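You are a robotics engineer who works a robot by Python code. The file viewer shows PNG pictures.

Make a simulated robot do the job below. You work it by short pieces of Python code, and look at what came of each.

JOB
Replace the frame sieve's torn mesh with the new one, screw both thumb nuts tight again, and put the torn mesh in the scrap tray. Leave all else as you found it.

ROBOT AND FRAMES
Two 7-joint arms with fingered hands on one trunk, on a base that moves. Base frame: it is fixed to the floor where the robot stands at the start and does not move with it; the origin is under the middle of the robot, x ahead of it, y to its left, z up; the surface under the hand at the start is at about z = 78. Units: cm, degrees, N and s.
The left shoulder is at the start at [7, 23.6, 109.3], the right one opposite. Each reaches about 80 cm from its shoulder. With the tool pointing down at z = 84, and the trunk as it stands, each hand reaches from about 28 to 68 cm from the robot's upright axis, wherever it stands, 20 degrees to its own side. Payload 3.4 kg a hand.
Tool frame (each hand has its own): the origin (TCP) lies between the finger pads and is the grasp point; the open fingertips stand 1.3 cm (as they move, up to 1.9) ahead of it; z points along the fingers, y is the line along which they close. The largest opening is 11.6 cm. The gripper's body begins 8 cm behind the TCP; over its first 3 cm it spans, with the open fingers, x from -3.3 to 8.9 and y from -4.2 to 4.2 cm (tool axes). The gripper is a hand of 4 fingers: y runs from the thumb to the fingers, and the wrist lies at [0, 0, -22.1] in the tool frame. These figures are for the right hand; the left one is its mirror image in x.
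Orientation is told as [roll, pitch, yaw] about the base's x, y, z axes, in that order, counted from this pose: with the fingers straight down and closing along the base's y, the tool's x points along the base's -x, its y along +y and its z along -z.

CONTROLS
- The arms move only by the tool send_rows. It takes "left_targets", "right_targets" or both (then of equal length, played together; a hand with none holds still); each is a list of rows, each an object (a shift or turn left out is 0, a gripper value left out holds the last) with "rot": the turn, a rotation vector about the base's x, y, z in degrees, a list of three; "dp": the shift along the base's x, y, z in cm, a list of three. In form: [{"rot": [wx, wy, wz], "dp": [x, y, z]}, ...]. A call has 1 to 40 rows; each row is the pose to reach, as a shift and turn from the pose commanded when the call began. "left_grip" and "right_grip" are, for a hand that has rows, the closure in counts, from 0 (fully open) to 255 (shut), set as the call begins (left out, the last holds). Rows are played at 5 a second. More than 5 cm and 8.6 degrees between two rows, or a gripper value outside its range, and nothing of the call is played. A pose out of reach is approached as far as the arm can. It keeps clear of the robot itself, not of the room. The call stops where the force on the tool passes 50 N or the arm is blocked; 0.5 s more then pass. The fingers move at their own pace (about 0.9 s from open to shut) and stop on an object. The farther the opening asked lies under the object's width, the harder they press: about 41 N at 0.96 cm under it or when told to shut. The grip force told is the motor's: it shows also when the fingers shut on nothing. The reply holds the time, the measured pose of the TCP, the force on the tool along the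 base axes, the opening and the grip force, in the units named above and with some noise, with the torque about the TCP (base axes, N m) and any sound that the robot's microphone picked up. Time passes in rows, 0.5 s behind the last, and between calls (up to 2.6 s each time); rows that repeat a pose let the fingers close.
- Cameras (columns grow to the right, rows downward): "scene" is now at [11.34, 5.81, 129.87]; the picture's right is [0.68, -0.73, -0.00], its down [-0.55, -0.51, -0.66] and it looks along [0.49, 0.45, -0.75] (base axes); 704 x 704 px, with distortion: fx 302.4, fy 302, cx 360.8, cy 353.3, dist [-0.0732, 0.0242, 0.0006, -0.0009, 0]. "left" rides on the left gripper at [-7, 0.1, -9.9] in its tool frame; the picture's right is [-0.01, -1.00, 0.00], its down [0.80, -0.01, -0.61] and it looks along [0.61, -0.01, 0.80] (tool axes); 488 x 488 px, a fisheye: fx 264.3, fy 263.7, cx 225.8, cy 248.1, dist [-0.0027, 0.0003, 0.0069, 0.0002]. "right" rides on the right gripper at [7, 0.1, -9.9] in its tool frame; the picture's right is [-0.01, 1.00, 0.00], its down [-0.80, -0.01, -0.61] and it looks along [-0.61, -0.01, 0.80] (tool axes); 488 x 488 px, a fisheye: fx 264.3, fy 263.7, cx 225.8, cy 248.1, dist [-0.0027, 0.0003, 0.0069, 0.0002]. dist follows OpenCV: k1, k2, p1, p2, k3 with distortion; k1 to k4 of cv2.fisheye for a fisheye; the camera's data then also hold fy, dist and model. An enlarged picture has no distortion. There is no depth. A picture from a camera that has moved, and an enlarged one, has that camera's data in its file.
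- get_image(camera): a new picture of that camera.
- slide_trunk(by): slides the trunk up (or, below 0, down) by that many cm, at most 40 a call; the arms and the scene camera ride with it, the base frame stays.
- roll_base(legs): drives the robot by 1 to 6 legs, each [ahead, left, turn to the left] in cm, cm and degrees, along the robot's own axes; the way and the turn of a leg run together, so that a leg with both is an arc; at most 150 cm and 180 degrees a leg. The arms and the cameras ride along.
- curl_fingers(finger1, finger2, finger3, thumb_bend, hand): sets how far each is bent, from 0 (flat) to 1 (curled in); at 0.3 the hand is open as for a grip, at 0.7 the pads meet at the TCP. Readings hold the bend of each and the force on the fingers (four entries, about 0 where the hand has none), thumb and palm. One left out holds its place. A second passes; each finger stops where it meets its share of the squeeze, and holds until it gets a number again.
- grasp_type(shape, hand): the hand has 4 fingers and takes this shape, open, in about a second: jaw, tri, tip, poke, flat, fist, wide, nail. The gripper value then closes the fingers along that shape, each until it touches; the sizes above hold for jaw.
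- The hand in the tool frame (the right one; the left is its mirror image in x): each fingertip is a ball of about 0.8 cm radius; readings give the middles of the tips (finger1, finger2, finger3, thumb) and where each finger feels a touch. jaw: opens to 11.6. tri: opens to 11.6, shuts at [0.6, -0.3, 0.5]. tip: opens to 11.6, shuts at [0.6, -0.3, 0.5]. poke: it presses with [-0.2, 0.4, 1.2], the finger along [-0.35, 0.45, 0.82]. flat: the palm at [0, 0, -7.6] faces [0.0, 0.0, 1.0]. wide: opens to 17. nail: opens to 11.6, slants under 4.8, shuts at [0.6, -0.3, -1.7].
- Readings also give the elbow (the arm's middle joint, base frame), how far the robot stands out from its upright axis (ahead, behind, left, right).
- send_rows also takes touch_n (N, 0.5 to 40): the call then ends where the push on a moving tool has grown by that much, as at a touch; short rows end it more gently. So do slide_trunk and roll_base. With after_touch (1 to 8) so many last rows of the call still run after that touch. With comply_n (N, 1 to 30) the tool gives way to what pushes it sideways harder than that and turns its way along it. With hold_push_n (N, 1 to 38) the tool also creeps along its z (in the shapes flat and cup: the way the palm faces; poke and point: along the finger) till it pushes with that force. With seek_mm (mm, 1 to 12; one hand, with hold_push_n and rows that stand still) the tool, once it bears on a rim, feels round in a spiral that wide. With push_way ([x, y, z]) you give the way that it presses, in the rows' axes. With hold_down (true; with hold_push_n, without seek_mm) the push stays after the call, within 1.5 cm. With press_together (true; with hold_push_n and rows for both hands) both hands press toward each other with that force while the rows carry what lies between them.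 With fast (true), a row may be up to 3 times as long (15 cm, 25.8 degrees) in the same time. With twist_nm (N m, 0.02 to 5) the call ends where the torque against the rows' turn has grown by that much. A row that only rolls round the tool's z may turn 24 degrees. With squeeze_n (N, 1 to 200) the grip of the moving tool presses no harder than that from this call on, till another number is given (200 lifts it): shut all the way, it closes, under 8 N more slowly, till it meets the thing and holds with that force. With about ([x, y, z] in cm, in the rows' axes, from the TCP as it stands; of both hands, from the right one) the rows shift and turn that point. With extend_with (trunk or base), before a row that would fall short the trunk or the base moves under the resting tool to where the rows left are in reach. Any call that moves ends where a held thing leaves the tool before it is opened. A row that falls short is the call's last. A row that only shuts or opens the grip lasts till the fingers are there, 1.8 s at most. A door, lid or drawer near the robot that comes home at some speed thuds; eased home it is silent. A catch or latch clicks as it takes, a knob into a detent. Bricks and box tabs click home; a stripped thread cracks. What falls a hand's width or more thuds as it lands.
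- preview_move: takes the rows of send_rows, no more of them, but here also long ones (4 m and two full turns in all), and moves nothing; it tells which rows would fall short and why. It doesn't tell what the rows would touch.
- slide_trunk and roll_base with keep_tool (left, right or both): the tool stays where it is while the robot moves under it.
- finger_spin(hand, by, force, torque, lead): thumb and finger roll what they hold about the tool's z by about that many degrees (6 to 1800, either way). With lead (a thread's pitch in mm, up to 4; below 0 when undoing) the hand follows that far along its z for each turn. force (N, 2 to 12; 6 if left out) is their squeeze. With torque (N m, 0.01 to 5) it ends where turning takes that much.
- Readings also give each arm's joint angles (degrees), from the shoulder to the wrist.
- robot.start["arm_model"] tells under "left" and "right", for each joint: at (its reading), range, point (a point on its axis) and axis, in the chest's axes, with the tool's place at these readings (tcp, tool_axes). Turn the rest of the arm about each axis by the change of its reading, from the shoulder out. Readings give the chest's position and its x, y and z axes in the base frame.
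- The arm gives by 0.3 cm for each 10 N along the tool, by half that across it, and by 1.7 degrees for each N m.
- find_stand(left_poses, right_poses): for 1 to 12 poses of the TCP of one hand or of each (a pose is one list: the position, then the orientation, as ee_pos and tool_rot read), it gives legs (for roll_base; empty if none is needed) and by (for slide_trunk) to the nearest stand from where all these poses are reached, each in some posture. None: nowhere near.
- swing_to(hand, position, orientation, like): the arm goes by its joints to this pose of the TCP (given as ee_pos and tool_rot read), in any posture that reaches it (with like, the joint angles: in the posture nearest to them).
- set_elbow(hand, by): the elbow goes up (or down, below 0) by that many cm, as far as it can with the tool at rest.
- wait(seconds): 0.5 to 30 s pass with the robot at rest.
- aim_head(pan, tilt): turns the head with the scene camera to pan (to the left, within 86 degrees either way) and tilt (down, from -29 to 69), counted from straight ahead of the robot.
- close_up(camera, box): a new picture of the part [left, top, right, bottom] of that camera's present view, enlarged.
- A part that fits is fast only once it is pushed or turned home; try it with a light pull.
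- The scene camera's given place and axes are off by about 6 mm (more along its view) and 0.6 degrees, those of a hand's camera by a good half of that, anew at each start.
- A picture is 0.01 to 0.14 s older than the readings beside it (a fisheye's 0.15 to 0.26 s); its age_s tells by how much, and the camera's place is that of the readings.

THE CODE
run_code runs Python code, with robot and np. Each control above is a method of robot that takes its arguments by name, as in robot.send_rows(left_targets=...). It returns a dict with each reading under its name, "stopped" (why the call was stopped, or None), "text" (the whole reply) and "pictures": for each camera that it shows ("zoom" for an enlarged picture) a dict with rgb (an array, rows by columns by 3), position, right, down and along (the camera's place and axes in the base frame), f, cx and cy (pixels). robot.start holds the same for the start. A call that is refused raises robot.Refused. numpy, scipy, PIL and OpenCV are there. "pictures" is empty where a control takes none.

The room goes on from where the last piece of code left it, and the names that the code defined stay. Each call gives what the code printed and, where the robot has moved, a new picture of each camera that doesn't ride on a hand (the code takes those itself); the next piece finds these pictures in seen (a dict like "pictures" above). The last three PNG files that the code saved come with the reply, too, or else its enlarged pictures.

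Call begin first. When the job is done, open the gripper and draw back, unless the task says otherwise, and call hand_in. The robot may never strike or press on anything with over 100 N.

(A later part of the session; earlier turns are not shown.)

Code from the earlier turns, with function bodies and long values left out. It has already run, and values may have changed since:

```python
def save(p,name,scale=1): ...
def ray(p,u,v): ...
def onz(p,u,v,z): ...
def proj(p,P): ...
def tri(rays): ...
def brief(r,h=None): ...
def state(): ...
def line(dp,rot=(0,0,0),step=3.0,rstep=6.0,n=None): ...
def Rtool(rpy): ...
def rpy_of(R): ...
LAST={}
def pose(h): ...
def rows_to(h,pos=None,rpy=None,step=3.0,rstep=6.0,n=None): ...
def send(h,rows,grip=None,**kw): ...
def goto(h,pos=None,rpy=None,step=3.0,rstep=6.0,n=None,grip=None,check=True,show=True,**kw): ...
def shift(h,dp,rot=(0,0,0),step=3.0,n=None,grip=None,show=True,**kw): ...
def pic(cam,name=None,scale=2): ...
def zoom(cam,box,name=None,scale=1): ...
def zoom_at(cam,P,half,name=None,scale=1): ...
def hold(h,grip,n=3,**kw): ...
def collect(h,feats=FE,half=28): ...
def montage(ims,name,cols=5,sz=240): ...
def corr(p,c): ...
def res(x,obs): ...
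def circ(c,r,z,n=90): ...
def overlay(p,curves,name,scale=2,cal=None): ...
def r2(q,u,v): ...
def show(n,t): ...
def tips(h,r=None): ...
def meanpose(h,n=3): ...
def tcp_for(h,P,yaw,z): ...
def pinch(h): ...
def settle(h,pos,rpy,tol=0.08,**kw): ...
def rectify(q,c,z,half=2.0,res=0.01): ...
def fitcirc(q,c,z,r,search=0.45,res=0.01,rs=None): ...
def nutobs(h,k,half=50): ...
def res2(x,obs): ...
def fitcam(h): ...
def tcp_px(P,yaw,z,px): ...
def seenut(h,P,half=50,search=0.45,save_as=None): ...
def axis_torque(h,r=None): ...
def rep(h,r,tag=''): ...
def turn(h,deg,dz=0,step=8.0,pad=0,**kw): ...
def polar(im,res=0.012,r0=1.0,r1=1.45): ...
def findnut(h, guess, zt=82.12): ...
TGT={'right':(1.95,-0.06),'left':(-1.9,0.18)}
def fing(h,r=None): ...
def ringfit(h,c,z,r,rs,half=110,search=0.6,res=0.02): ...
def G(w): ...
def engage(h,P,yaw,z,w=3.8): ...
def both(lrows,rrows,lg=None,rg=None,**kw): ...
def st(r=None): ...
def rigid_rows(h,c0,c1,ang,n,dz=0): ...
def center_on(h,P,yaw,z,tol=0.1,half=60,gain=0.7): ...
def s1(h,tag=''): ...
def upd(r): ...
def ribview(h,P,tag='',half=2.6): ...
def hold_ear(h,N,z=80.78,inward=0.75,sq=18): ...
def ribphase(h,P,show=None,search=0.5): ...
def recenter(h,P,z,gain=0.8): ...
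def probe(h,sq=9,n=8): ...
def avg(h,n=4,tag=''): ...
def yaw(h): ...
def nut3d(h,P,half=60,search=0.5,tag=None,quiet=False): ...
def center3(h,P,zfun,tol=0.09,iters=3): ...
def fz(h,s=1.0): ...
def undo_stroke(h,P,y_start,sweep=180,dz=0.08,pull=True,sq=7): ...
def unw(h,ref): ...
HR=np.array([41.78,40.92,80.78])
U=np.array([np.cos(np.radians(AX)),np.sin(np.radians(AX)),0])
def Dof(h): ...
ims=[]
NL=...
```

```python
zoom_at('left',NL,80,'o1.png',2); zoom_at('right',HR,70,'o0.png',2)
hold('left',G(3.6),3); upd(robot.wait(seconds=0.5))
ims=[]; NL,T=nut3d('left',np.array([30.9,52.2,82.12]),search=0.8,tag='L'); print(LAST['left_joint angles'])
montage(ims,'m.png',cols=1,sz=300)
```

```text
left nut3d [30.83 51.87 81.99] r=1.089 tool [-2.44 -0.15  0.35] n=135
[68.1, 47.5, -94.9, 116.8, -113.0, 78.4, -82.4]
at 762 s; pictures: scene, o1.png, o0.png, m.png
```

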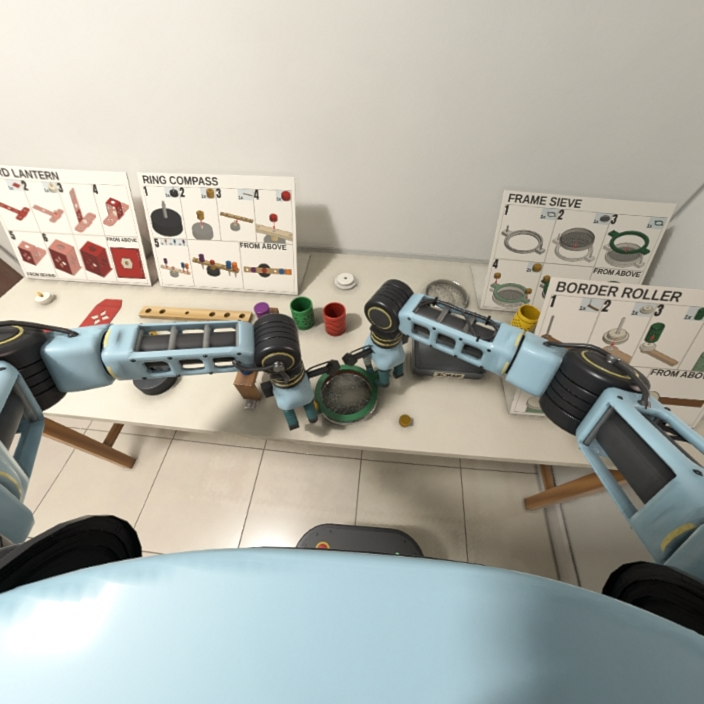

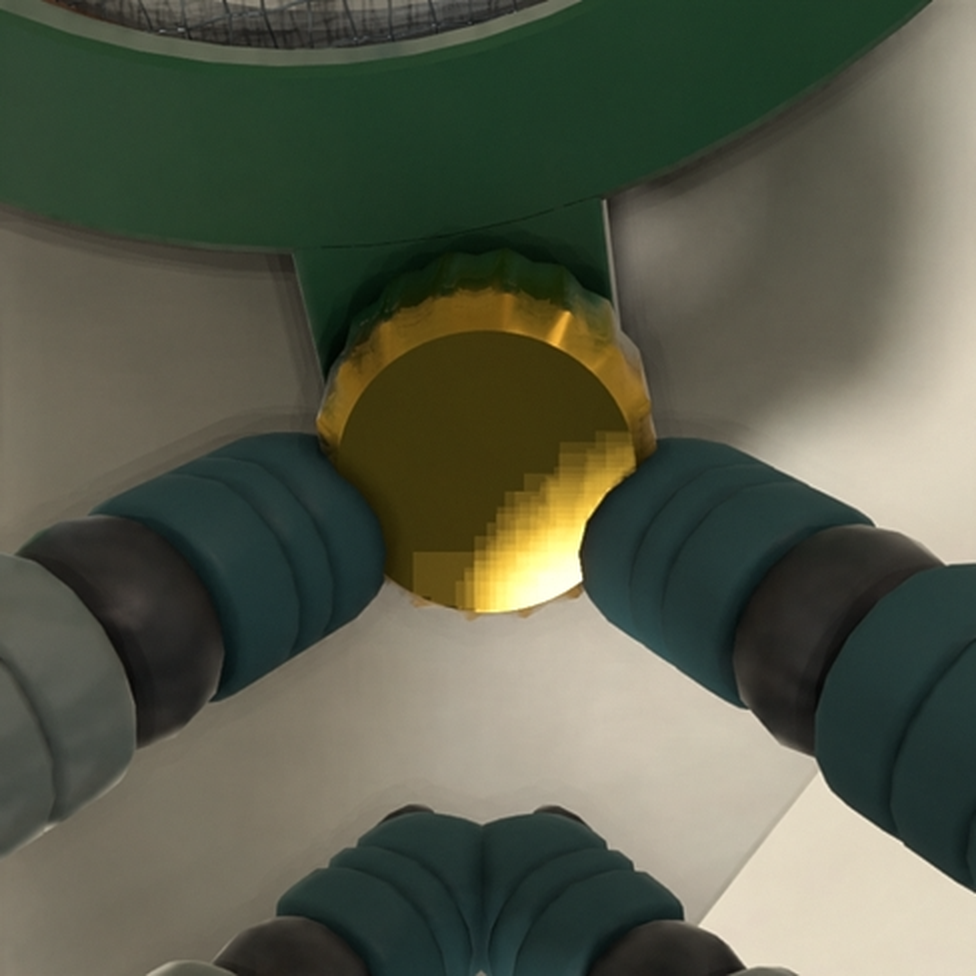

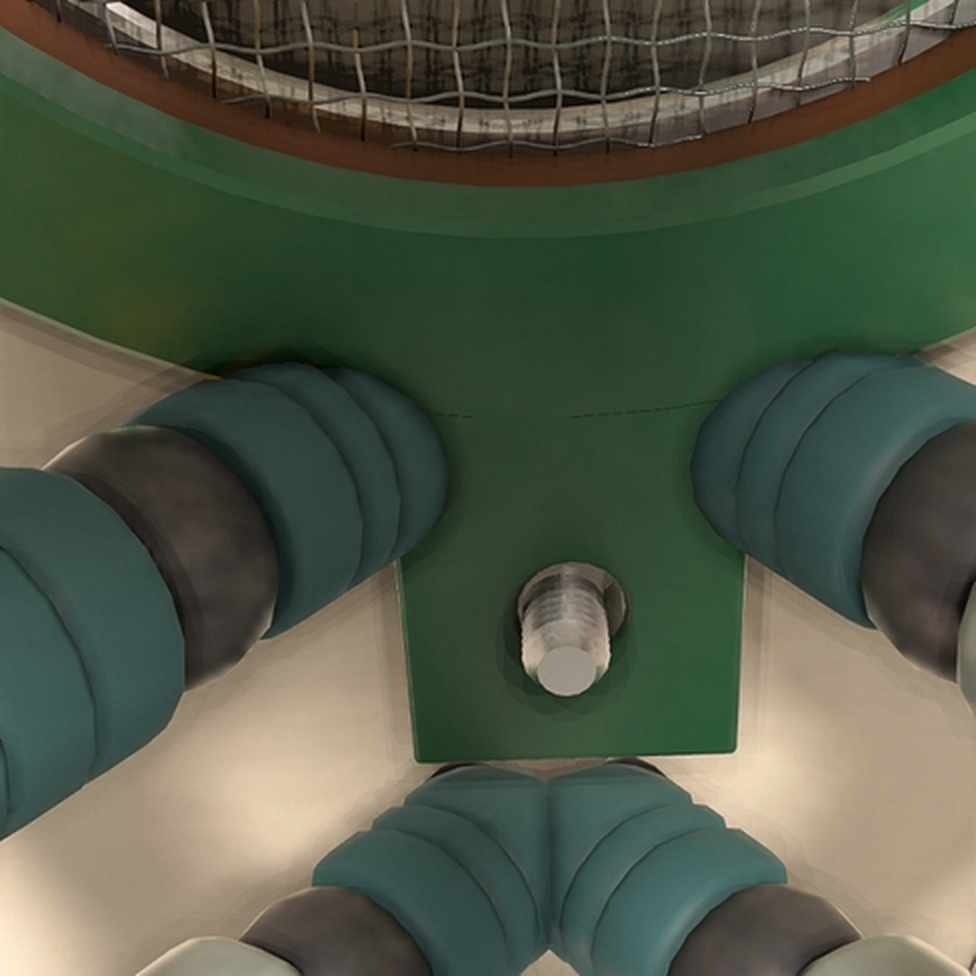

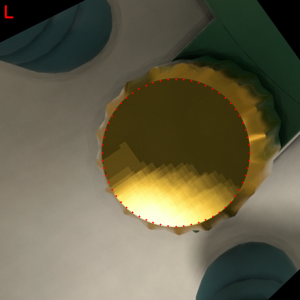

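```python
hold('right',G(4.0),4); r=shift('right',[0.2,-0.2,4],step=0.5,touch_n=6,show=False); s1('right')
shift('right',[2,-2,3],show=False)
goto('right',[44,38,88],[0,0,45],rstep=8,grip=G(6.6)); goto('right',[44,38,88],[0,0,133],rstep=8)
upd(robot.wait(seconds=0.5)); fing('right')
SC=np.array([36.4,45.9,80.78])
C,rr,v1=ringfit('right',SC,80.78,6.9,np.arange(6.7,6.95,0.03),half=130,search=0.8); SC=C
NL,T=nut3d('left',NL,search=0.6)
d=NL-SC; AX=np.degrees(np.arctan2(d[1],d[0])); U=np.array([np.cos(np.radians(AX)),np.sin(np.radians(AX)),0]); print(AX,np.linalg.norm(d[:2]))
save(v1,'m.png'); pic('right','r.png')
```

```text
t 766.7 pinch [41.81 40.92 84.11] yaw -46.6 F [0.0, -0.1, 0.0] Tz 0.049 ff [0.0, 0.1] tips [[1.9, 2.76, 0.4], [1.92, -2.91, 0.45]] touch [] 
stopped=None t=770.4
right: pos=[44.08, 38.07, 87.86] rot=[0.2, 0.2, 44.9] F=[-0.7, 0.2, 0.2] T=[-0.01, -0.03, 0.04] w=6.5 gf=0.1 ff=[0.0, 0.1, 0.1, 0.0, 0.0, 0.1] J=[72.1, 18.1, -83.1, 81.6, 73.0, -88.7, -62.2]
stopped=None t=773.2
right: pos=[44.01, 38.04, 88.09] rot=[0.2, -0.3, 132.8] F=[0.2, -0.3, -0.3] T=[0.02, -0.03, 0.03] w=6.5 gf=0.2 ff=[0.0, 0.0, 0.0, 0.0, 0.0, 0.1] J=[76.5, 18.6, -88.7, 82.1, 78.0, -85.2, -148.9]
None tip w 6.5 gf 0.1 bend [0.48, 0.48, 0.48, 0.48] [[1.96, 4.12, 0.37], [-1.86, 4.03, 0.5], [-1.81, -4.11, 0.47], [1.94, -4.1, 0.37]] [0.1, 0.1, 0.0, 0.0, 0.0, 0.1]
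circle [36.7  46.22 80.78] 6.91 tool [-10.93  -0.19   7.38]
   left nut3d [30.83 51.86 82.01] r=1.105 tool [-2.45 -0.15  0.33] n=135
136.13874856585096 8.143709777996317
at 774 s; pictures: scene, m.png, r.png
```

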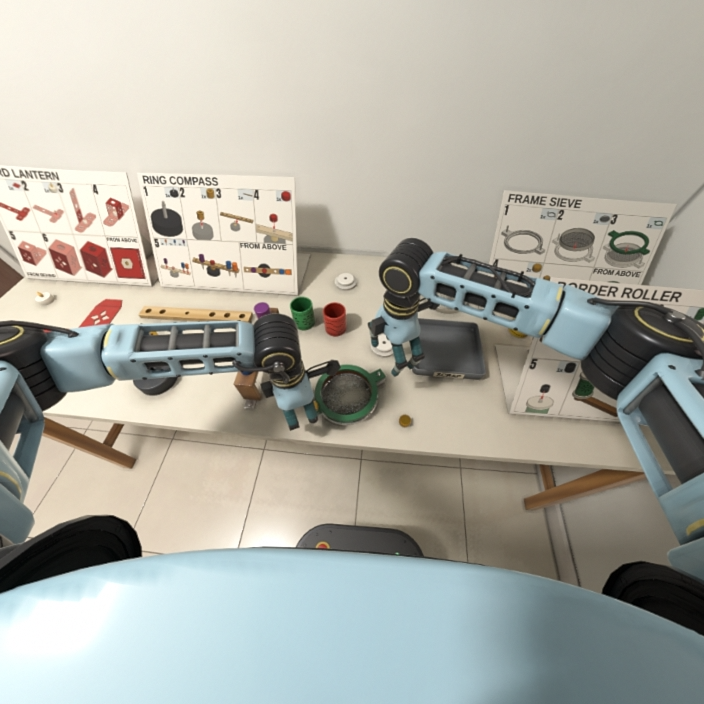

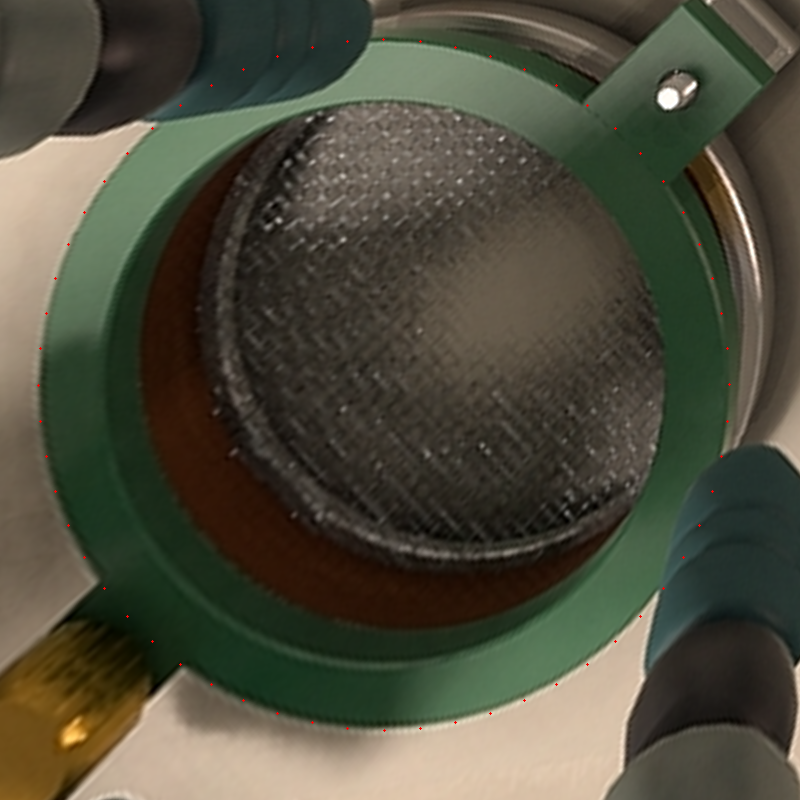

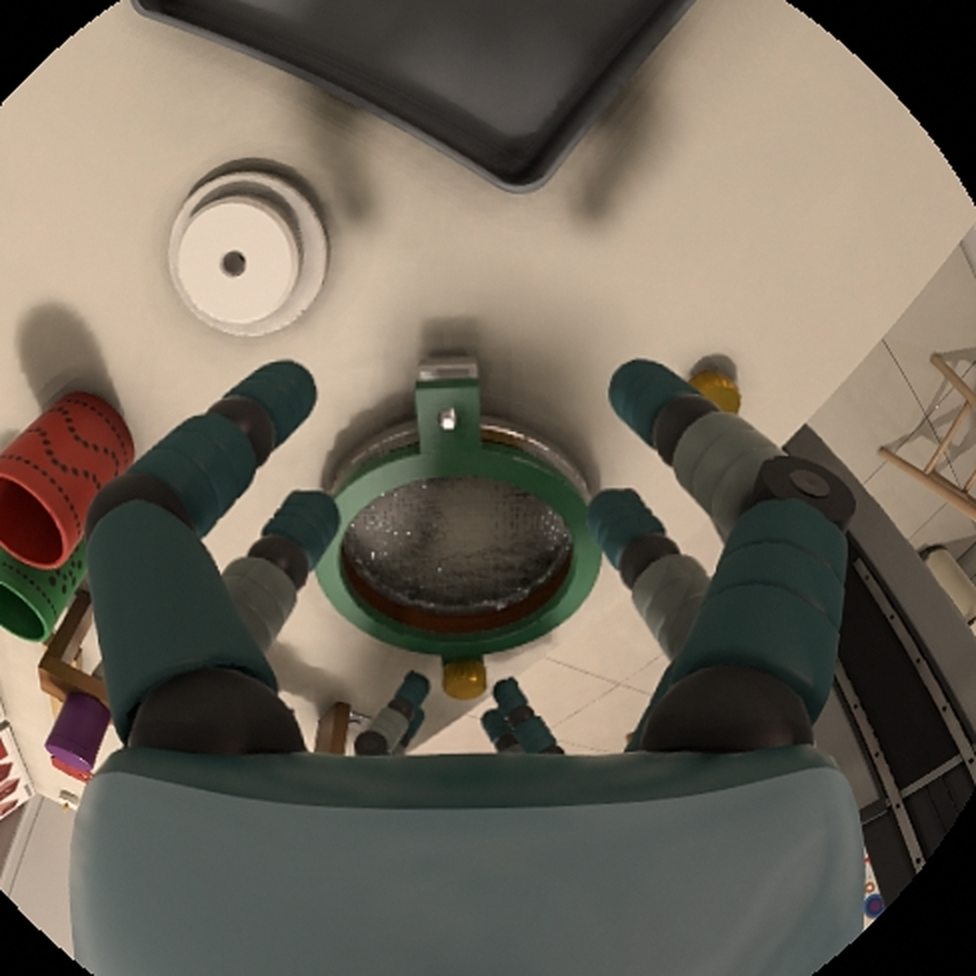

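```python
SC=np.array([36.7,46.15,80.78]); AX=135.6; U=np.array([np.cos(np.radians(AX)),np.sin(np.radians(AX)),0])
t=SC-6.35*U
goto('right',[t[0],t[1],83.2],[0,0,AX],step=1.2)
r=shift('right',[0,0,-1.6],step=0.1,touch_n=4); print(r.get('right_touch'))
for i in range(4):
    shift('right',[0,0,-0.15],n=1,show=False); f=fz('right',0.5); print(f,LAST['right_mean force'],LAST['right_ee_pos'],LAST.get('right_touch'))
    if f>10: break
fing('right'); pic('right','r.png'); zoom_at('scene',[36,46,83],80,'z1.png')
```

```text
stopped=None t=775.3
right: pos=[41.18, 41.46, 83.17] rot=[-0.1, 0.1, 135.5] F=[1.1, -0.1, 0.5] T=[0.01, 0.0, -0.01] w=6.5 gf=0.1 ff=[0.0, 0.1, 0.0, 0.0, 0.0, 0.1] J=[71.7, 12.0, -92.0, 78.4, 73.2, -80.8, -147.2]
stopped=stopped in row 14 (right hand): the force on the tool changed by as much as was asked; the commanded pose now lies on the row's line, as far along as the tool got t=778.6
right: pos=[41.26, 41.67, 82.12] rot=[0.0, 0.0, 136.0] F=[-0.1, -0.1, -0.7] T=[-0.01, 0.03, -0.02] w=6.5 gf=0.0 ff=[0.1, 0.0, 0.0, 0.1, 0.0, 0.1] J=[70.7, 11.3, -92.4, 76.8, 72.6, -79.8, -148.4]
None
3.51 [1.0, 0.07, 3.51] [41.21, 41.68, 82.09] [None, [-1.92, 4.52, 1.31], [-1.76, -4.6, 1.3], None]
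6.13 [1.01, -1.14, 6.13] [41.24, 41.71, 82.08] [None, [-1.92, 4.52, 1.24], [-1.84, -4.46, 1.27], None]
8.3 [0.41, -0.34, 8.3] [41.31, 41.68, 82.06] [None, [-1.93, 4.57, 1.28], [-1.8, -4.52, 1.27], None]
13.35 [-0.16, -0.24, 13.35] [41.3, 41.7, 82.03] [None, [-1.83, 4.61, 1.36], [-1.76, -4.5, 1.31], None]
None tip w 6.53 gf 0.0 bend [0.48, 0.47, 0.47, 0.48] [[1.96, 4.12, 0.37], [-1.95, 4.11, 0.51], [-1.87, -4.07, 0.51], [1.94, -4.1, 0.37]] [0.0, 8.5, 6.1, 0.0, 0.0, 0.0]
at 783 s; pictures: scene, r.png, z1.png
```

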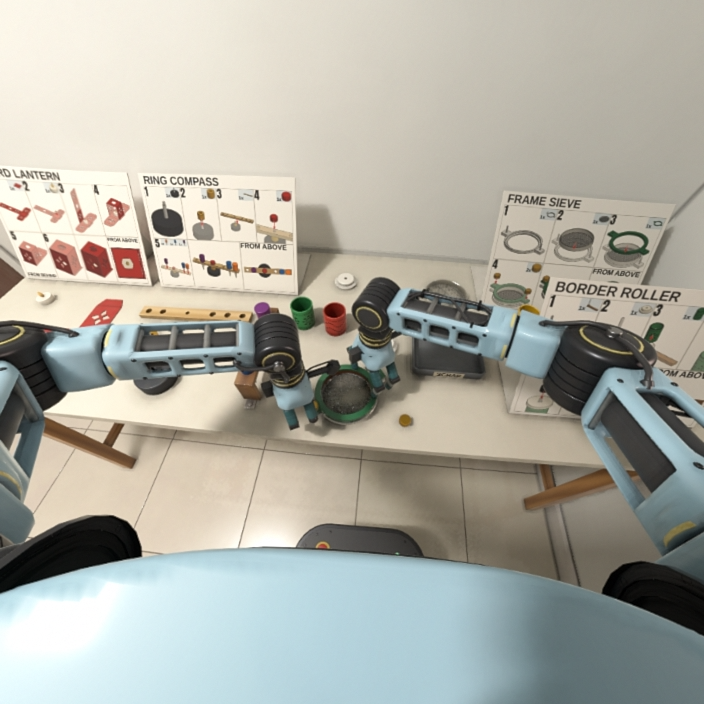

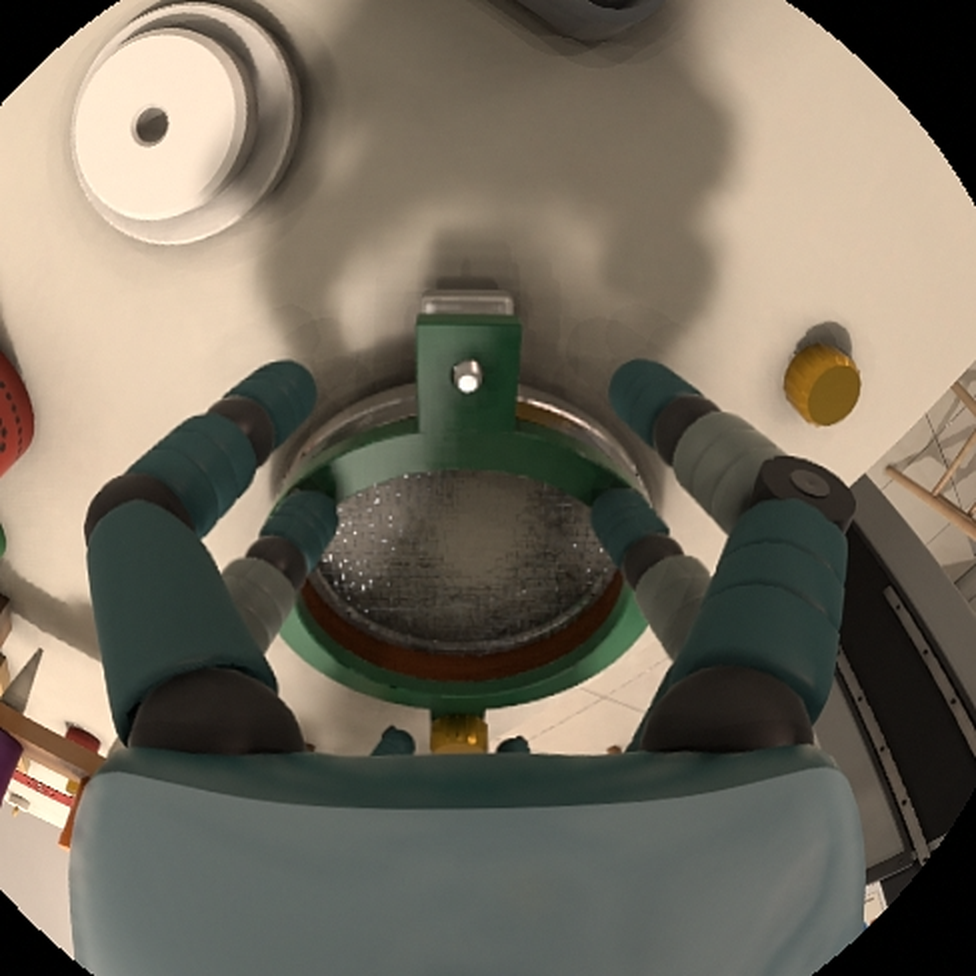

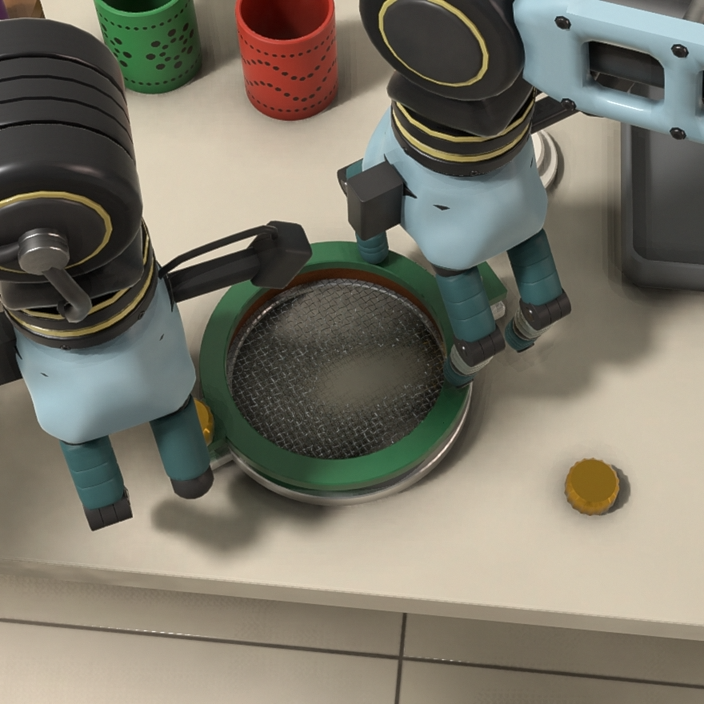

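```python
TGT['left']=(-1.88,0.05)
NL=center3('left',NL,lambda z:82.4)
for k in range(3):
    NL,s=undo_stroke('left',NL,-126,dz=0.06,pull=False,sq=8)
    print(k,s,LAST['clock'],'rightF',LAST['right_mean force'])
    if s!='on': break
ims=[]; nut3d('left',NL,tag='L',search=0.7)
zoom_at('scene',[36,46,83],80,'z1.png')
```

```text
centred [31.   52.09 82.1 ] tool [-1.94  0.07  0.14] iters 2
   centred [30.95 51.98 82.01] tool [-1.97  0.01  0.21] iters 2
end yaw 54.3 z 82.32 Tz [-0.06] Ftool [-3.4  4.2 -4. ] D 1.50 tips [-1.88, 1.49, 0.46] [-1.95, -1.52, 0.27] touch [-1.81, 1.4, 0.41] [-1.74, -1.25, 0.3] ff 9.1 4.4
0 on 804.0 rightF [0.1, -0.01, 13.51]
   centred [30.69 51.71 82.21] tool [-1.73  0.03 -0.05] iters 2
STOP stopped in row 13 (left hand): the force on the tool changed by as much as was asked; the commanded pose now lies on the row's line, as far along as the tool got
stop yaw -45.2 z 82.96 Tz [-0.] Ftool [ 0.1  0.1 -2.3] D 1.25 tips [-1.96, 1.25, 0.29] [-1.87, -1.24, 0.32] touch [-1.68, 1.19, 1.06] [-1.61, -1.41, 1.02] ff 4.9 6.0
1 stop 818.9 rightF [0.18, -0.75, 1.77]
   left nut3d [30.66 51.99 82.25] r=1.108 tool [-1.54 -0.08  0.72] n=125
at 819 s; pictures: scene, z1.png
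```

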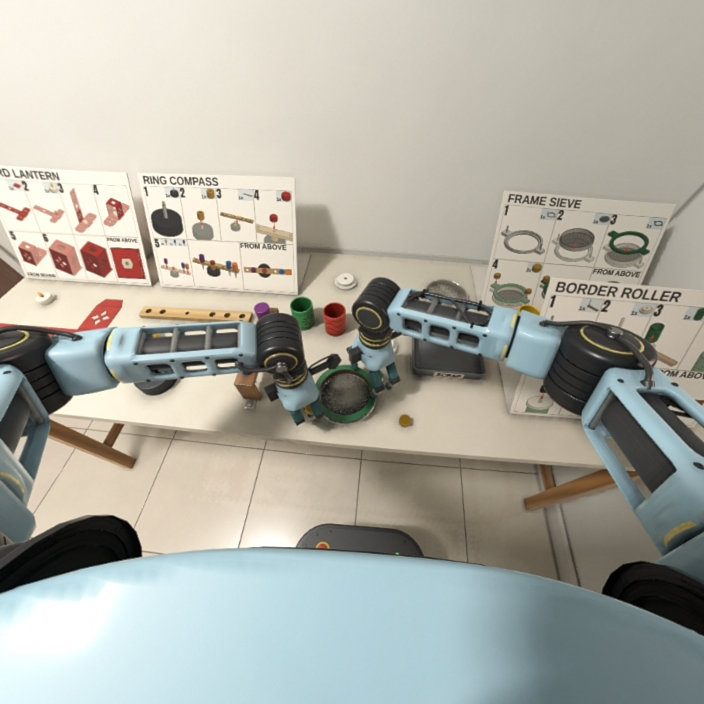

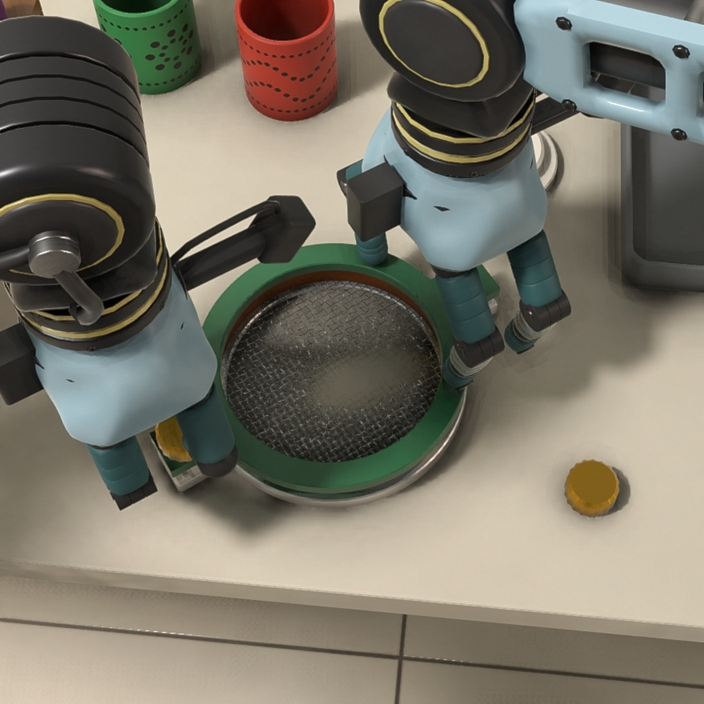

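```python
hold('left',G(3.6),3)
shift('right',[0,0,3],step=0.5,show=False)
upd(robot.wait(seconds=0.5)); NL,T=nut3d('left',NL,search=0.7)
def stroke2(h,P,y_start,sweep,dz,sq=7,step=5,zmin=82.25,depth=0.25,pull=False,seg=45):
    turn(h,y_start-unw(h,y_start+sweep/2),step=8.5)
    P=center3(h,P,lambda zt:max(zmin,zt-depth))
    hold(h,255,7,squeeze_n=sq)
    n=int(np.ceil(abs(sweep)/seg))
    for i in range(n):
        r=turn(h,sweep/n,dz=dz/n,step=step,touch_n=7)
        C,T=nut3d(h,P,quiet=True,search=0.6); R=pose(h)[1]
        print(f"     yaw {yaw(h)} D {Dof(h):.2f} ff {LAST[h+'_finger forces'][0]} Ftool {(R.T@LAST[h+'_ft_force']).round(1)} Tz {axis_torque(h):.2f} nut {C.round(2)} tool {T.round(2)}")
        if r['stopped']: print('STOP',r['stopped']); hold(h,G(3.6),3); return C,'stop'
    P=np.array([C[0],C[1],P[2]+dz])
    if pull:
        f0=fz(h,0.5); C0,T0=nut3d(h,P,quiet=True)
        shift(h,[0,0,0.25],n=1,show=False); f1=fz(h)
        C1,T1=nut3d(h,P+[0,0,0.1],quiet=True)
        print(f'   pull f {f0:.2f}->{f1:.2f} nut z {C0[2]:.2f}->{C1[2]:.2f} tool z {T0[2]:.2f}->{T1[2]:.2f}')
        if f1>-0.9 and T1[2]-T0[2]<0.1: return C1,'maybe free'
        shift(h,[0,0,-0.25],n=1,show=False)
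    hold(h,G(3.6),3)
    return P,'on'
for k in range(2):
    NL,s=stroke2('left',NL,-95,135,0.05)
    print(k,s,LAST['clock'])
    if s!='on': break
zoom_at('scene',[36,46,83],80,'z1.png')
```

```text
left nut3d [30.43 52.02 82.14] r=1.096 tool [-1.46 -0.14  0.77] n=135
   centred [30.44 51.94 82.22] tool [-2.04 -0.01  0.13] iters 2
     yaw -50.2 D 1.83 ff 6.2 Ftool [ 0.3 -0.9 -0.6] Tz 0.02 nut [30.6  52.12 82.14] tool [-1.85  0.25  0.22]
     yaw -5.1 D 1.83 ff 6.5 Ftool [ 0.   0.2 -0.3] Tz -0.03 nut [30.44 52.06 82.16] tool [-1.83  0.2   0.16]
     yaw 40.0 D 1.83 ff 6.2 Ftool [-0.2 -0.9 -0.6] Tz -0.03 nut [30.19 52.05 82.22] tool [-1.81  0.27  0.04]
0 on 839.8
   centred [30.27 51.72 82.16] tool [-2.17 -0.03  0.15] iters 2
     yaw -50.0 D 1.94 ff 2.6 Ftool [ 0.3  0.1 -0.8] Tz -0.03 nut [30.16 51.89 82.29] tool [-1.82  0.01 -0.03]
     yaw -5.2 D 1.94 ff 2.7 Ftool [0.  0.  0.3] Tz -0.04 nut [30.05 51.83 82.2 ] tool [-1.79  0.13  0.02]
     yaw 39.9 D 1.94 ff 3.0 Ftool [ 1.9  0.5 -0.2] Tz -0.02 nut [29.97 51.73 82.08] tool [-1.64  0.13  0.2 ]
1 on 857.9
at 858 s; pictures: scene, z1.png
```

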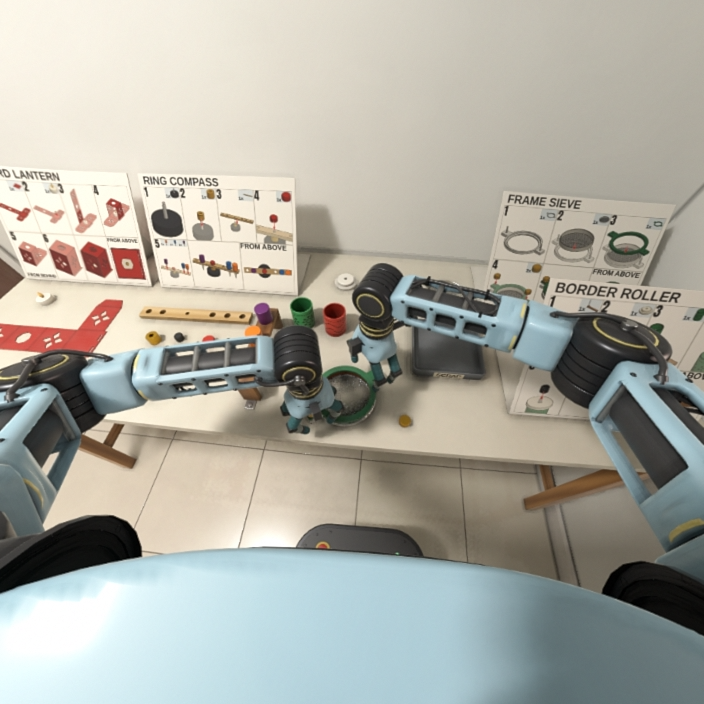

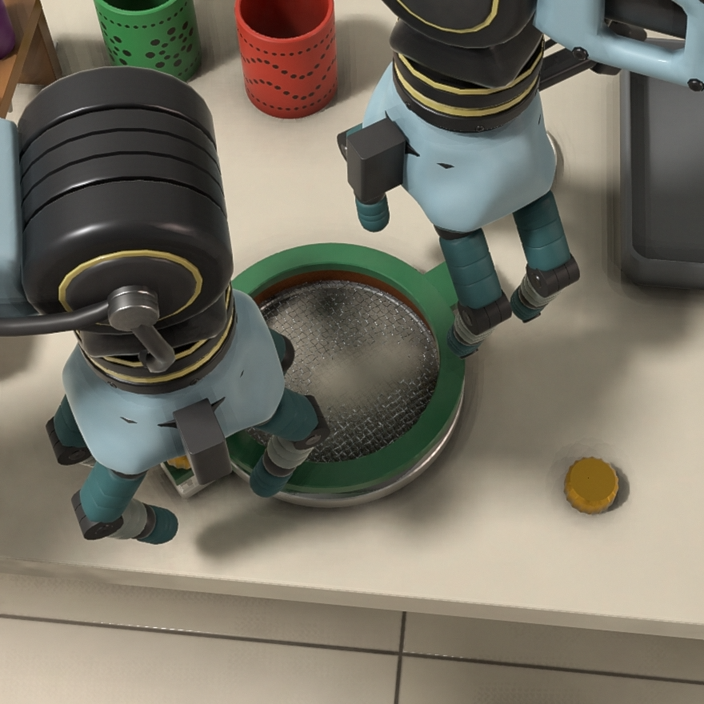

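```python
NL[2]=82.25
for k in range(4):
    NL,s=stroke2('left',NL,-95,150,0.05,seg=75,pull=(k>=2))
    print(k,s,LAST['clock'])
    if s!='on': break
zoom_at('scene',[36,46,83],80,'z1.png')
```

```text
centred [30.13 51.72 82.18] tool [-1.9   0.1   0.14] iters 1
     yaw -20.0 D 1.83 ff 5.6 Ftool [0.2 0.2 0.2] Tz -0.03 nut [30.02 51.46 82.23] tool [-1.77 -0.13 -0.03]
     yaw 55.0 D 1.83 ff 5.9 Ftool [ 0.5  0.6 -0. ] Tz -0.05 nut [30.17 51.38 82.21] tool [-1.8  -0.27  0.06]
0 on 873.9
   centred [30.25 51.32 82.32] tool [-2.    0.01 -0.1 ] iters 2
     yaw -19.8 D 1.81 ff 6.5 Ftool [0.5 1.7 0.5] Tz 0.01 nut [30.17 51.32 82.28] tool [-1.87  0.03 -0.09]
     yaw 55.2 D 1.84 ff 5.8 Ftool [ 1.8 -0.5 -0.3] Tz 0.01 nut [30.32 51.19 82.39] tool [-1.7  -0.1   0.04]
1 on 892.0
   centred [30.49 51.04 82.19] tool [-1.93  0.19  0.13] iters 2
     yaw -20.0 D 1.86 ff 5.6 Ftool [-0.2 -0.6  0.4] Tz -0.01 nut [30.24 51.01 82.3 ] tool [-1.74 -0.15  0.11]
     yaw 54.8 D 1.89 ff 6.3 Ftool [ 0.6  0.9 -0.6] Tz -0.05 nut [30.19 50.71 82.31] tool [-1.58 -0.03  0.14]
   pull f 0.86->-2.07 nut z 82.33->82.45 tool z 0.11->0.06
2 on 913.2
   centred [30.45 50.69 82.31] tool [-1.86 -0.   -0.02] iters 2
     yaw -19.7 D 1.79 ff 6.3 Ftool [ 0.3 -0.1 -0.4] Tz 0.01 nut [30.35 50.63 82.45] tool [-1.82 -0.11 -0.14]
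     yaw 55.1 D 1.79 ff 6.8 Ftool [-0.1  1.6  0.5] Tz -0.06 nut [30.46 50.44 82.27] tool [-1.65 -0.03  0.  ]
   pull f -0.19->-2.09 nut z 82.28->82.45 tool z 0.00->0.07
3 on 933.3
at 933 s; pictures: scene, z1.png
```

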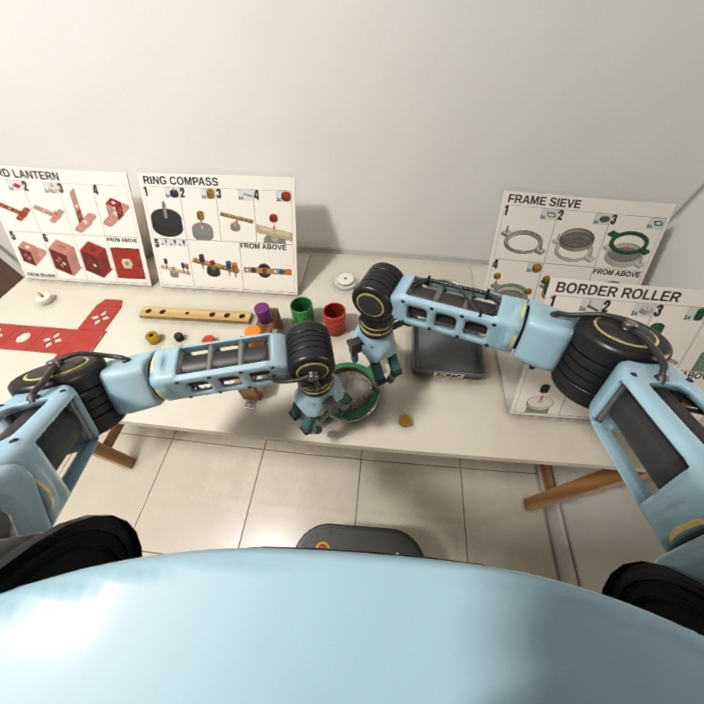

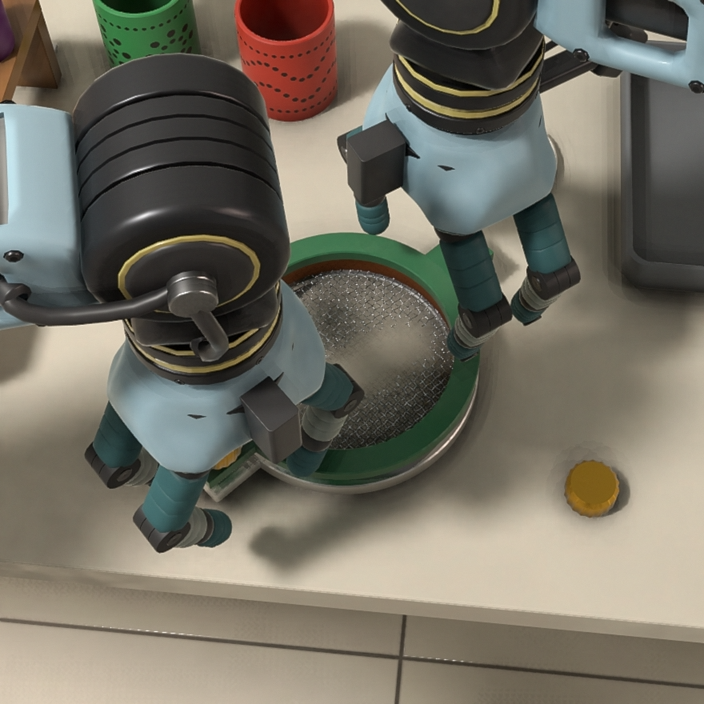

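```python
shift('right',[2,-4,4],show=False); goto('right',[42,28,93],[0,0,45],rstep=8,grip=G(4))
NL[2]=82.35
for k in range(4):
    NL,s=stroke2('left',NL,-95,150,0.05,seg=75,pull=True)
    print(k,s,LAST['clock'])
    if s!='on': break
zoom_at('scene',[36,46,83],80,'z1.png')
```

```text
stopped=None t=937.1
right: pos=[41.98, 27.96, 92.95] rot=[0.1, -0.4, 45.1] F=[0.1, 0.1, 0.7] T=[-0.02, 0.01, 0.0] w=3.89 gf=0.0 ff=[0.1, 0.1, 0.0, 0.0, 0.0, 0.1] J=[74.1, 40.3, -79.6, 105.3, 78.1, -92.7, -61.4]
   centred [30.42 50.3  82.41] tool [-1.92  0.06 -0.25] iters 2
     yaw -20.0 D 1.85 ff 5.8 Ftool [ 0.3 -1.1  0.1] Tz -0.01 nut [30.32 50.33 82.41] tool [-1.88  0.05 -0.02]
     yaw 55.0 D 1.85 ff 6.1 Ftool [-0.1  0.9  0.5] Tz 0.00 nut [30.35 50.29 82.34] tool [-1.92  0.15 -0.07]
   pull f -0.04->-2.21 nut z 82.33->82.66 tool z -0.06->-0.09
0 on 957.6
   centred [30.45 50.1  82.37] tool [-2.02  0.16 -0.06] iters 2
     yaw -20.0 D 1.85 ff 6.5 Ftool [ 0.3  0.1 -0.1] Tz 0.01 nut [30.37 49.98 82.49] tool [-1.98 -0.06 -0.16]
     yaw 55.1 D 1.85 ff 6.8 Ftool [0.6 0.2 0.7] Tz 0.03 nut [30.44 49.77 82.58] tool [-1.56 -0.11 -0.05]
   pull f 0.01->-0.64 nut z 82.59->82.54 tool z -0.07->0.04
1 on 978.8
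   centred [30.67 49.82 82.47] tool [-1.77  0.11 -0.08] iters 2
     yaw -19.9 D 1.80 ff 6.7 Ftool [-0.2  0.1  1. ] Tz -0.03 nut [30.51 49.65 82.34] tool [-1.82 -0.2  -0.04]
     yaw 55.0 D 1.80 ff 7.6 Ftool [ 1.   0.  -0.9] Tz 0.02 nut [30.44 49.67 82.43] tool [-1.67  0.11 -0.16]
   pull f 1.03->-0.46 nut z 82.43->82.64 tool z -0.16->-0.22
2 maybe free 997.6
at 998 s; pictures: scene, z1.png
```

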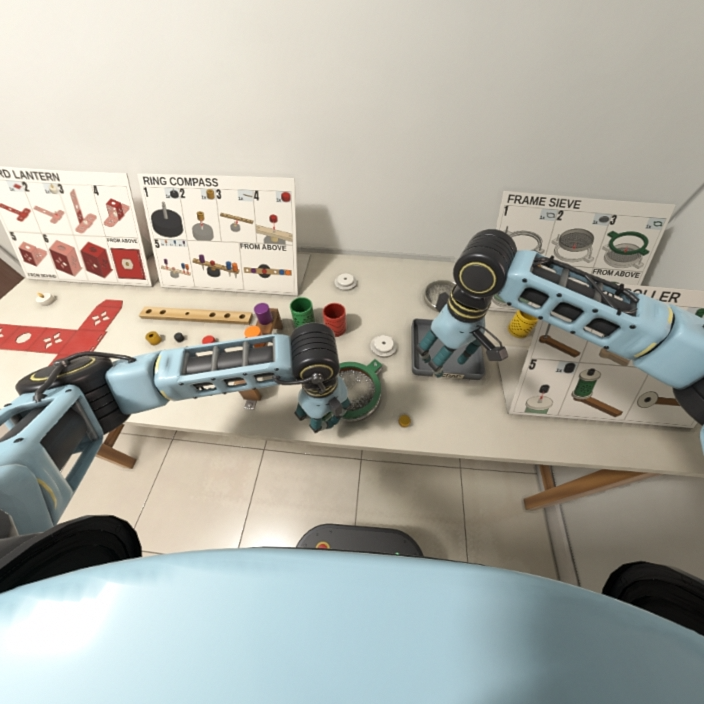

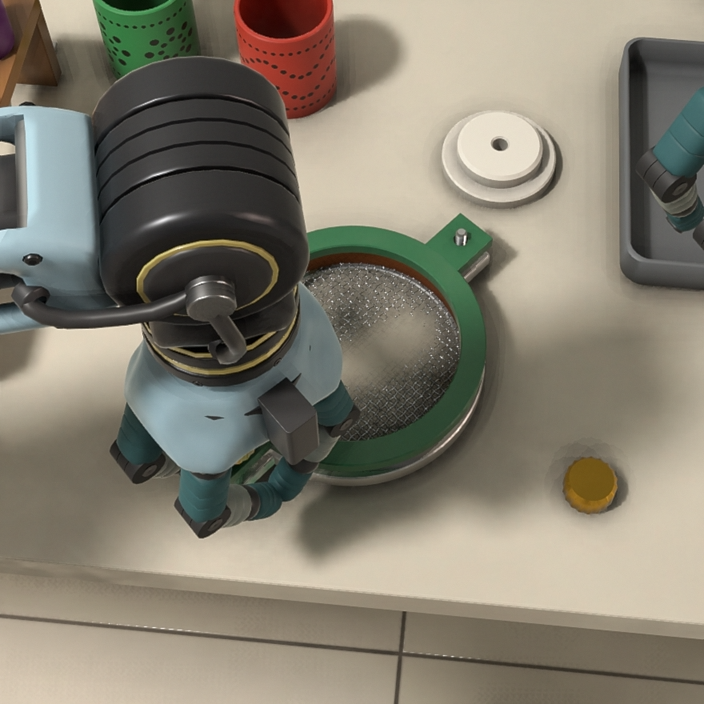

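```python
P=NL.copy(); ok=True
for d in [0.3,0.5,1.0]:
    shift('left',[0,0,d],step=0.3,show=False); f=fz('left'); P=P+[0,0,d]; P,T=nut3d('left',P); print(f)
    if f<-1.3: print('attached'); ok=False; break
if ok:
    shift('left',[0,0,1.8],step=0.8,show=False)
    r=turn('left',-80-yaw('left'),step=8); 
    goto('left',tcp_for('left',[36,57.8],-80,86),[0,0,-80],step=1.2)
    goto('left',tcp_for('left',[36,57.8],-80,80.2),[0,0,-80],step=0.5,touch_n=5)
    avg('left',1); nut3d('left',np.array([36,57.8,80.4]),search=0.7)
    zoom_at('scene',[36,56,83],80,'z1.png')
```

```text
left nut3d [30.57 49.61 82.81] r=1.087 tool [-1.83 -0.09 -0.2 ] n=135
-0.36
   left nut3d [30.52 49.57 83.48] r=1.123 tool [-1.67 -0.08 -0.28] n=133
-0.21
   left nut3d [30.52 49.49 84.49] r=1.104 tool [-1.6  -0.14 -0.22] n=131
-0.71
stopped=None t=1010.1
left: pos=[35.78, 59.66, 85.75] rot=[0.3, -0.2, -80.2] F=[0.2, -0.3, -0.2] T=[0.04, -0.03, 0.01] w=1.39 gf=6.8 ff=[7.0, 0.0, 0.0, 0.0, 7.0, 0.1] J=[69.9, 49.7, -87.2, 105.6, -106.2, 81.2, -123.5]
stopped=None t=1013.0
left: pos=[35.75, 59.68, 80.2] rot=[0.0, 0.5, -80.1] F=[-0.8, -0.5, 0.6] T=[0.01, 0.04, -0.01] w=1.39 gf=6.5 ff=[6.9, 0.0, 0.1, 0.0, 7.1, 0.0] J=[65.2, 46.5, -90.1, 99.9, -110.8, 75.8, -124.1]
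 yaw -80.1 z 80.19 Tz [-0.02] Ftool [0.2 0.3 0.5] D 1.80 tips [-1.9, 1.76, 0.43] [-1.8, -1.84, 0.44] touch [-1.85, 1.13, 0.4] [-1.93, -1.31, 0.54] ff 7.0 7.1
   left nut3d [36.   57.9  80.45] r=1.109 tool [-1.81 -0.03 -0.28] n=135
at 1013 s; pictures: scene, z1.png
```

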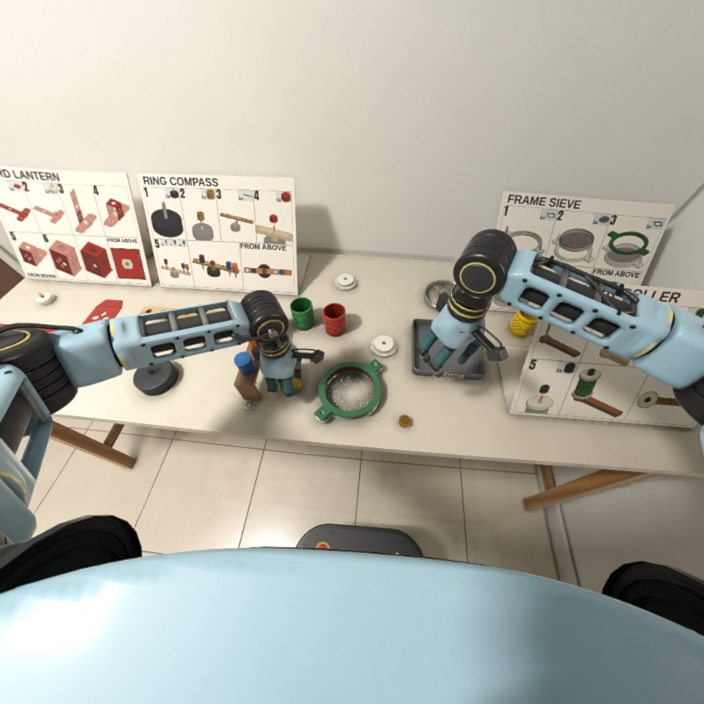

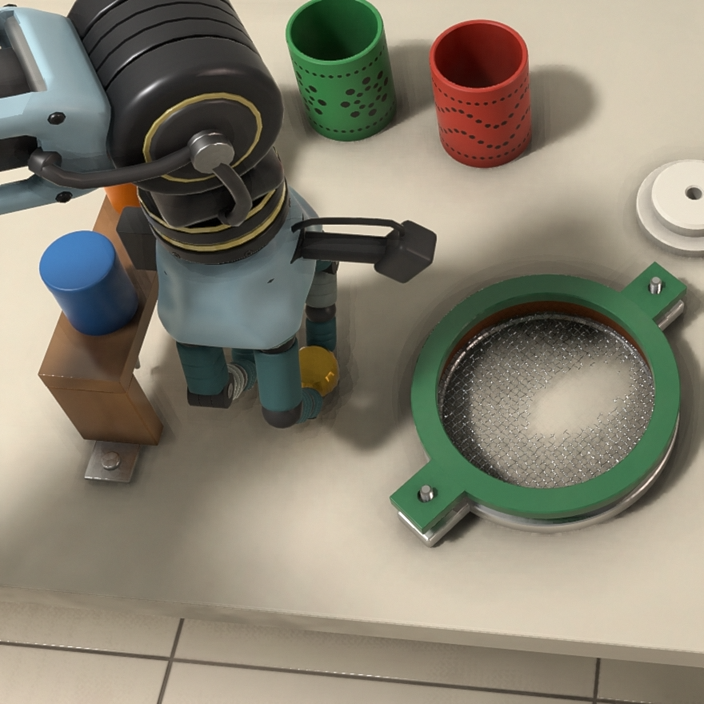

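```python
r=shift('left',[0,0,-1.2],step=0.1,touch_n=3); 
shift('left',[0,0,0.06],n=1,show=False)
hold('left',G(3.4),4)
shift('left',[0,0,3],step=0.7,show=False)
upd(robot.wait(seconds=0.5)); ims=[]
NUT2,T=nut3d('left',np.array([36,57.9,79.3]),search=0.7,tag='nut2')
shift('left',[0,-2,7],step=1.5,show=False)
SC=np.array([37.6,45.7,80.72]); AX=150
goto('left',[SC[0],SC[1],91],[0,0,AX-180],rstep=8,grip=0)
upd(robot.grasp_type(shape='wide',hand='left')); upd(robot.wait(seconds=0.5))
C,rr,v1=ringfit('left',SC,80.72,6.9,np.arange(6.7,6.95,0.03),half=130,search=0.8); SC=C
p=pic('left','l.png'); z=zoom_at('left',SC,150); im=rectify(corr(z,'left'),SC,80.72,10.5,0.02); save(im,'m.png')
```

```text
stopped=stopped in row 12 (left hand): the force on the tool changed by as much as was asked; the commanded pose now lies on the row's line, as far along as the tool got t=1016.5
left: pos=[35.64, 59.5, 79.38] rot=[0.0, 0.4, -80.1] F=[0.6, 0.5, 1.0] T=[0.05, 0.02, -0.02] w=1.39 gf=6.5 ff=[7.1, 0.1, 0.1, 0.0, 7.3, 0.0] J=[64.4, 46.1, -90.5, 98.9, -111.4, 74.7, -124.4]
   left nut3d [35.97 57.69 79.13] r=1.089 tool [-1.95  0.04  3.42] n=135
stopped=None t=1023.8
left: pos=[37.43, 45.64, 91.1] rot=[0.1, 0.0, -29.7] F=[0.2, 0.0, -0.5] T=[-0.01, -0.01, 0.01] w=11.56 gf=0.2 ff=[0.0, 0.1, 0.0, 0.0, 0.0, 0.1] J=[72.4, 26.1, -81.8, 99.7, -105.7, 92.8, -57.8]
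circle [37.78 45.58 80.72] 6.82 tool [-0.35  0.11 10.41]
at 1025 s; pictures: scene, l.png, m.png
```

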